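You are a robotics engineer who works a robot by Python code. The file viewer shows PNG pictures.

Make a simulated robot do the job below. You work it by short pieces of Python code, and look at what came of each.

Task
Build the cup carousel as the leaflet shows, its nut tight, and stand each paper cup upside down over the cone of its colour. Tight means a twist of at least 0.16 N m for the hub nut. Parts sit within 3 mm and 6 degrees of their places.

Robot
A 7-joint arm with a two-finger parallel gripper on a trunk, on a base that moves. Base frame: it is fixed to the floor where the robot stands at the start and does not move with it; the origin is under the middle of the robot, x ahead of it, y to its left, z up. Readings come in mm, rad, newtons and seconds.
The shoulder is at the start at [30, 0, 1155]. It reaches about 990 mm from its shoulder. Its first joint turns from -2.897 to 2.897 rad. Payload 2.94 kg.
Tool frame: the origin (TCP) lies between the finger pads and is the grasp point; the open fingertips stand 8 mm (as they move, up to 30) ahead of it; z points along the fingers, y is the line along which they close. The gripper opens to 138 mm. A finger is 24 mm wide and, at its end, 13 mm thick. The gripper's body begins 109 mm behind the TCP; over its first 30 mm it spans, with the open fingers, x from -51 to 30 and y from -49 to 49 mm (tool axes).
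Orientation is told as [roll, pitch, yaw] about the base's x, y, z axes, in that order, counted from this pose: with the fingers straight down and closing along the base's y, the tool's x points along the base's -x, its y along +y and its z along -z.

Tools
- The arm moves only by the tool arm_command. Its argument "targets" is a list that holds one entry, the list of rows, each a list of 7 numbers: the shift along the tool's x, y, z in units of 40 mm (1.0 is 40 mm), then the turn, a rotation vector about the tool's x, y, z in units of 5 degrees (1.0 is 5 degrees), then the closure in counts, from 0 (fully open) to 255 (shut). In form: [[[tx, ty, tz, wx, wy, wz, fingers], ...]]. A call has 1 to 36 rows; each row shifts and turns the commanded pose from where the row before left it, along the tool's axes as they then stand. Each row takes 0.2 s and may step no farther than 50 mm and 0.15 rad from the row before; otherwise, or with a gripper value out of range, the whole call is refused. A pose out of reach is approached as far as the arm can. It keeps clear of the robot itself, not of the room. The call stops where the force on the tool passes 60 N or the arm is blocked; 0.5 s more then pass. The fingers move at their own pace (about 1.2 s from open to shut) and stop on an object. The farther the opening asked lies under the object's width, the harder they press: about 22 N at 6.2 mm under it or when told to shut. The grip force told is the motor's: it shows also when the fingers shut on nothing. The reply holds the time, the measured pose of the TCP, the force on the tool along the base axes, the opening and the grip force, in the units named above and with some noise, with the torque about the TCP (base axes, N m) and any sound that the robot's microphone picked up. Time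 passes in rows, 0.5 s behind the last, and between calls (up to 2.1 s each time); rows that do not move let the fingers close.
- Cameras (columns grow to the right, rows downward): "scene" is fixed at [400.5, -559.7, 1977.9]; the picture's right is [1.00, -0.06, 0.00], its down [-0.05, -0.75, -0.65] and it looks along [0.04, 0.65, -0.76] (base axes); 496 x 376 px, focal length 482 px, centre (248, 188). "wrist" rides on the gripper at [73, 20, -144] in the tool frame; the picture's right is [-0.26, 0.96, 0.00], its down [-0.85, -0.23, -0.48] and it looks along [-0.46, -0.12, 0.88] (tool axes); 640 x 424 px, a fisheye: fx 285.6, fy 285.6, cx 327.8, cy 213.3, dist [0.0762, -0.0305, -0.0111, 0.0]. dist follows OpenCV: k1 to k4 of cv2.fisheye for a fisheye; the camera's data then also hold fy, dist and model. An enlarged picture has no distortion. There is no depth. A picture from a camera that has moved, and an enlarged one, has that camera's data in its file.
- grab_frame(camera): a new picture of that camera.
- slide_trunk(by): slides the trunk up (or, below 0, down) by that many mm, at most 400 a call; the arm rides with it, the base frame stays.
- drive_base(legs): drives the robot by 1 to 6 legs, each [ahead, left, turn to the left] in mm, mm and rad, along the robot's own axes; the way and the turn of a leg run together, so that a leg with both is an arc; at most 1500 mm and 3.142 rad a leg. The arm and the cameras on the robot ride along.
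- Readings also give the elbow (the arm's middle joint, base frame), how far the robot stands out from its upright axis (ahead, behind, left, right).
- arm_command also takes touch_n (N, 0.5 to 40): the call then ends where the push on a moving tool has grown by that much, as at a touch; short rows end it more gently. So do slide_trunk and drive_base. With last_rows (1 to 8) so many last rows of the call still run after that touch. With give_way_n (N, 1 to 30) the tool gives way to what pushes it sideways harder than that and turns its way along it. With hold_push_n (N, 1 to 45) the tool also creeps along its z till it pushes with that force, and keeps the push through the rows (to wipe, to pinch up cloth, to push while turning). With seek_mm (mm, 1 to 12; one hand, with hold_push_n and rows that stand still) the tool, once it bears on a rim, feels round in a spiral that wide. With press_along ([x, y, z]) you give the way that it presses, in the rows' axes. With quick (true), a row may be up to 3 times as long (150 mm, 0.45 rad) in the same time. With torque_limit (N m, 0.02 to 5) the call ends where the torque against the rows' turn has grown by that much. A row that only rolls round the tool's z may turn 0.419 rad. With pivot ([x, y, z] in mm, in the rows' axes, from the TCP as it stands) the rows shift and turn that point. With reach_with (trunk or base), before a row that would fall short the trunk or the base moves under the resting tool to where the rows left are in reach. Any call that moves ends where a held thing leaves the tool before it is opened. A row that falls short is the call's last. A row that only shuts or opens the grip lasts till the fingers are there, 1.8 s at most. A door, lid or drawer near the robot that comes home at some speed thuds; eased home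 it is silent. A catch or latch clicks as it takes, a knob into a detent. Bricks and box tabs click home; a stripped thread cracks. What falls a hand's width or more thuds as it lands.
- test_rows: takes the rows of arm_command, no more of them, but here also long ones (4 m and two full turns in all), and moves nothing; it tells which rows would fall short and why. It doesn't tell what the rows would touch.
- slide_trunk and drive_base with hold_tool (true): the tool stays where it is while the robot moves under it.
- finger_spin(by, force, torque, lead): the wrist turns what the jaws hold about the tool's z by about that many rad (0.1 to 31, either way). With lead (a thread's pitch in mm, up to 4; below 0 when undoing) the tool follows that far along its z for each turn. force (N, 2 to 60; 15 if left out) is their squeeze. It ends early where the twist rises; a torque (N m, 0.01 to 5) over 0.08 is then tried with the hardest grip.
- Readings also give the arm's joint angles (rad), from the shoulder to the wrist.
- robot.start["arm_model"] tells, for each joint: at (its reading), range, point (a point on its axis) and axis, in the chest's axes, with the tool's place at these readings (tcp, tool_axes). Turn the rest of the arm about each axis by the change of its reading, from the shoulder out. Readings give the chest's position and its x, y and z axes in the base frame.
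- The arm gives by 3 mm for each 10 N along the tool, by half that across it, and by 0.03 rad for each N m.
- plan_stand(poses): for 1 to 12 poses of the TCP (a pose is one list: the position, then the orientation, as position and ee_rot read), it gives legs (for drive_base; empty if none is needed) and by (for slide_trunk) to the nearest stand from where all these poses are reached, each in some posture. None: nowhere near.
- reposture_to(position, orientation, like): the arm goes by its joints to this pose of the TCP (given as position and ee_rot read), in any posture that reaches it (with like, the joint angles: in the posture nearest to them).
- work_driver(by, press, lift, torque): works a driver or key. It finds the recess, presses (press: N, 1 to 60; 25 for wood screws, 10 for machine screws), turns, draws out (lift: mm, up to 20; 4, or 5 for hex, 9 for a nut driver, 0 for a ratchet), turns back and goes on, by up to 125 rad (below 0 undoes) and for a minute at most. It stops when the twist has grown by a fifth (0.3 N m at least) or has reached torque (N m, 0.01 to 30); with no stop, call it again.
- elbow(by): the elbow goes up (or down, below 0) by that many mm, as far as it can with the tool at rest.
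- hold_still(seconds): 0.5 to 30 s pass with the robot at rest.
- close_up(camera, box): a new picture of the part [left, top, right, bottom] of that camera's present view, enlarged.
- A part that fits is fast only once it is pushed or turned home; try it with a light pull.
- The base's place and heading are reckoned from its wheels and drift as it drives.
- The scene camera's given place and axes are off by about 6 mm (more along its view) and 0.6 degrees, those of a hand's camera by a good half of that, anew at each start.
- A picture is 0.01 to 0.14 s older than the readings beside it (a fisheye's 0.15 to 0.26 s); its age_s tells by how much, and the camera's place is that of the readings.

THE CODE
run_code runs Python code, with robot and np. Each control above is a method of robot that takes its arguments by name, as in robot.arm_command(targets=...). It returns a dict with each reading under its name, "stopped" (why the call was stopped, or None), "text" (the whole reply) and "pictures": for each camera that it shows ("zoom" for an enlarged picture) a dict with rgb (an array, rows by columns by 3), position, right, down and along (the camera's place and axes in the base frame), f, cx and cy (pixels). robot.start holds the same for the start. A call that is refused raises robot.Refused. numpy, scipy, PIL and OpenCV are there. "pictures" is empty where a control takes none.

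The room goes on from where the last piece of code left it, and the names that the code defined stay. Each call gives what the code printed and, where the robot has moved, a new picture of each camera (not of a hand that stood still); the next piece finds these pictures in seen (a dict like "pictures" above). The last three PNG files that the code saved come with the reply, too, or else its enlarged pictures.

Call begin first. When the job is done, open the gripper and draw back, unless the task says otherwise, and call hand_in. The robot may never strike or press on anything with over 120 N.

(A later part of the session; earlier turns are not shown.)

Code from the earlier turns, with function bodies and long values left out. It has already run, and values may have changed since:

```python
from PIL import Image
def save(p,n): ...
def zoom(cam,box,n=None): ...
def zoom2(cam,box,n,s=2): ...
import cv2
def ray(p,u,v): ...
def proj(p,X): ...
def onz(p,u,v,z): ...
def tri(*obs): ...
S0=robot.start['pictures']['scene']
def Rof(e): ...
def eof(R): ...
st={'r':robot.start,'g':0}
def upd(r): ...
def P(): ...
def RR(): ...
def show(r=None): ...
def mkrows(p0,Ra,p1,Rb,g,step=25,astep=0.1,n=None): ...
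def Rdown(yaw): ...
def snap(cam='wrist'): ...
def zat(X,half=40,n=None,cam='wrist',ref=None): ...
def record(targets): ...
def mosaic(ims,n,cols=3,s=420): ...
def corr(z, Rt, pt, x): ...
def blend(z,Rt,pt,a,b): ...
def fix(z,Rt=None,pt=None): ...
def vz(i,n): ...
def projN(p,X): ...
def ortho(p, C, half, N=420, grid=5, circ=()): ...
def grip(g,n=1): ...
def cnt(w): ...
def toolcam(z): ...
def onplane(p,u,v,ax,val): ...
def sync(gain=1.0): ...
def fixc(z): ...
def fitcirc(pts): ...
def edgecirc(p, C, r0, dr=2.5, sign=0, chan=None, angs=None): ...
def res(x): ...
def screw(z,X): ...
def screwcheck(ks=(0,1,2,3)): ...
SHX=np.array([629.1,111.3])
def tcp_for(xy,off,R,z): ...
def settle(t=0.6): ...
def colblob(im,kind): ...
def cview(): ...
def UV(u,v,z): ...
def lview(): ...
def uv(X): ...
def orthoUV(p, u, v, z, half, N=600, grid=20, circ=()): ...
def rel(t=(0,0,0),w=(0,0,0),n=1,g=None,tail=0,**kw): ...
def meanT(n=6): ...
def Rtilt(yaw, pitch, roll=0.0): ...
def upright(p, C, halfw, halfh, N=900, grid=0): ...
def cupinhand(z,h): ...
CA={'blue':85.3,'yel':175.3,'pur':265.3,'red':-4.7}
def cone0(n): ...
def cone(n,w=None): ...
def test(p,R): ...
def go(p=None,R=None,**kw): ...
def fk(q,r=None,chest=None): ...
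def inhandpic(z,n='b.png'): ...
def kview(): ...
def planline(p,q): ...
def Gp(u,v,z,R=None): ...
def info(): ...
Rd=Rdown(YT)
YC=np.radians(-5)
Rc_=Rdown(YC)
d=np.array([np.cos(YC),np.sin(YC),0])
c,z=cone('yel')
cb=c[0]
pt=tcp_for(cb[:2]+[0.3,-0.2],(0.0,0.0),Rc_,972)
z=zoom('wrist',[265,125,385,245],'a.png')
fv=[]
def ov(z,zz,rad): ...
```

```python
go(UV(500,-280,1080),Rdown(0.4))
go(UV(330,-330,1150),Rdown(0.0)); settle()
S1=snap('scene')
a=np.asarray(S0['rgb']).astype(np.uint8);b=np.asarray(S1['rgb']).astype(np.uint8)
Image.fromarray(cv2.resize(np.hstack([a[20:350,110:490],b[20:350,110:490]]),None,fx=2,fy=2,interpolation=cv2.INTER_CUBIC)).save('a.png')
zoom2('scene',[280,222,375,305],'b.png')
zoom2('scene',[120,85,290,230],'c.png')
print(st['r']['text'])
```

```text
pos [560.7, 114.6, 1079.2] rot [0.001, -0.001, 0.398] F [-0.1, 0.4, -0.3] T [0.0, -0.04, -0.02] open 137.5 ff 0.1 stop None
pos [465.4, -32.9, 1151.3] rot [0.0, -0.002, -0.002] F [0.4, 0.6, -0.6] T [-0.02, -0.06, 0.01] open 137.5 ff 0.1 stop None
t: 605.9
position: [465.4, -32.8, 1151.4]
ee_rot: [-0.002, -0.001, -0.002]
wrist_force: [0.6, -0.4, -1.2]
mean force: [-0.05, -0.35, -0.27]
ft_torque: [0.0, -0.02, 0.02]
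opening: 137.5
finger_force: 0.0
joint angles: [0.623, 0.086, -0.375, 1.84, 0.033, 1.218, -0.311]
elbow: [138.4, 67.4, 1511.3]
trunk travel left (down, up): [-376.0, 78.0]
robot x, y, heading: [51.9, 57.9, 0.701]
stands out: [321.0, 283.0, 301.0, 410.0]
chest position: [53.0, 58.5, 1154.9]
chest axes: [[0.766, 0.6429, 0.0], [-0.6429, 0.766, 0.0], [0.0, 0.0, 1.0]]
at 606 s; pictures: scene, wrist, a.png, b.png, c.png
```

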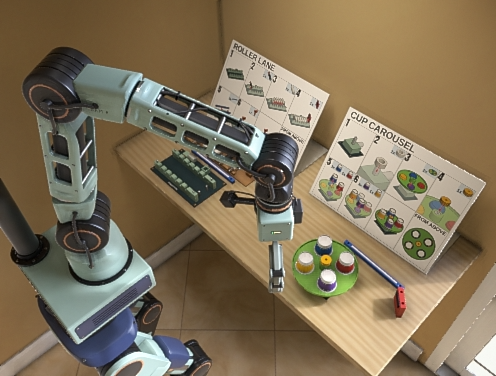

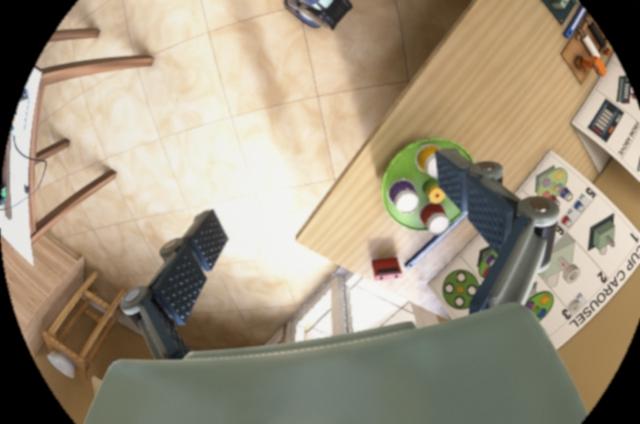

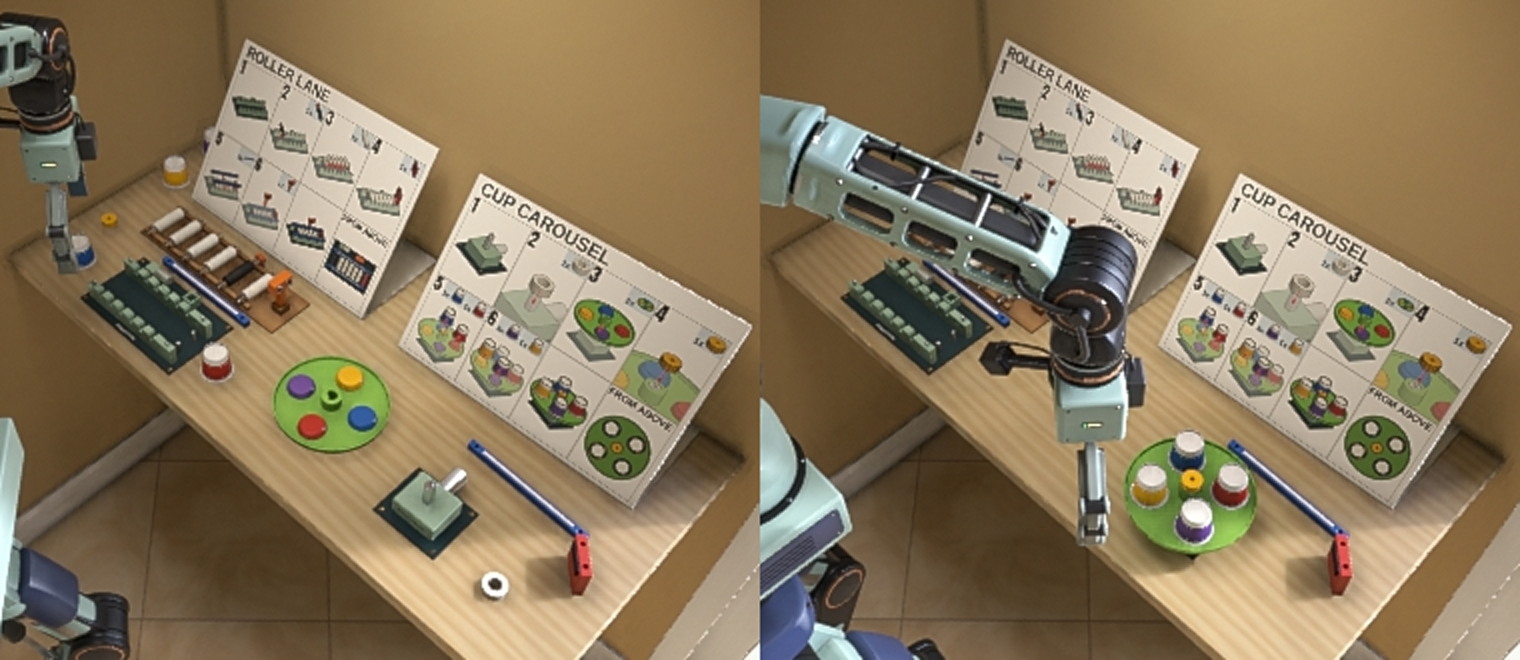

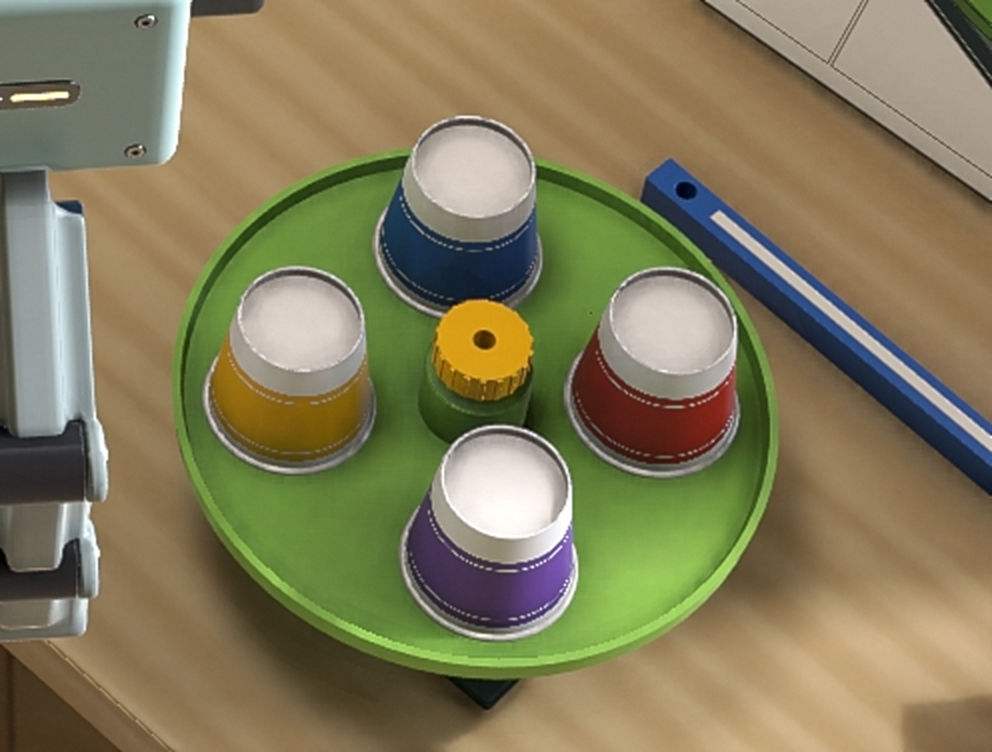

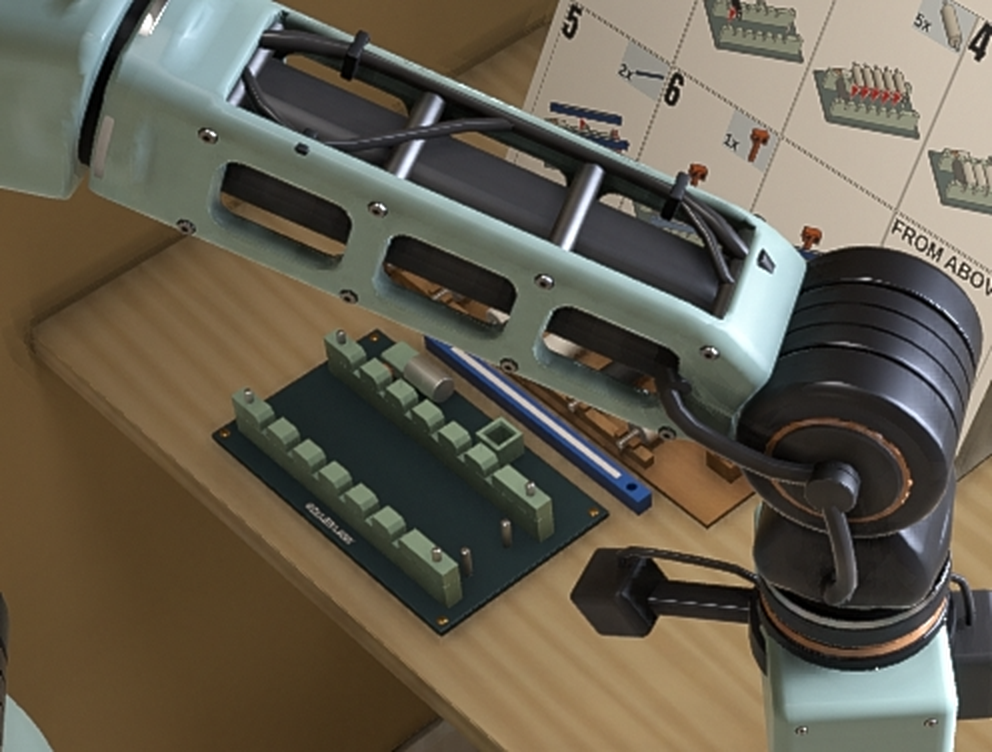

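Request:
hand_in()

```text
Handed in.
```

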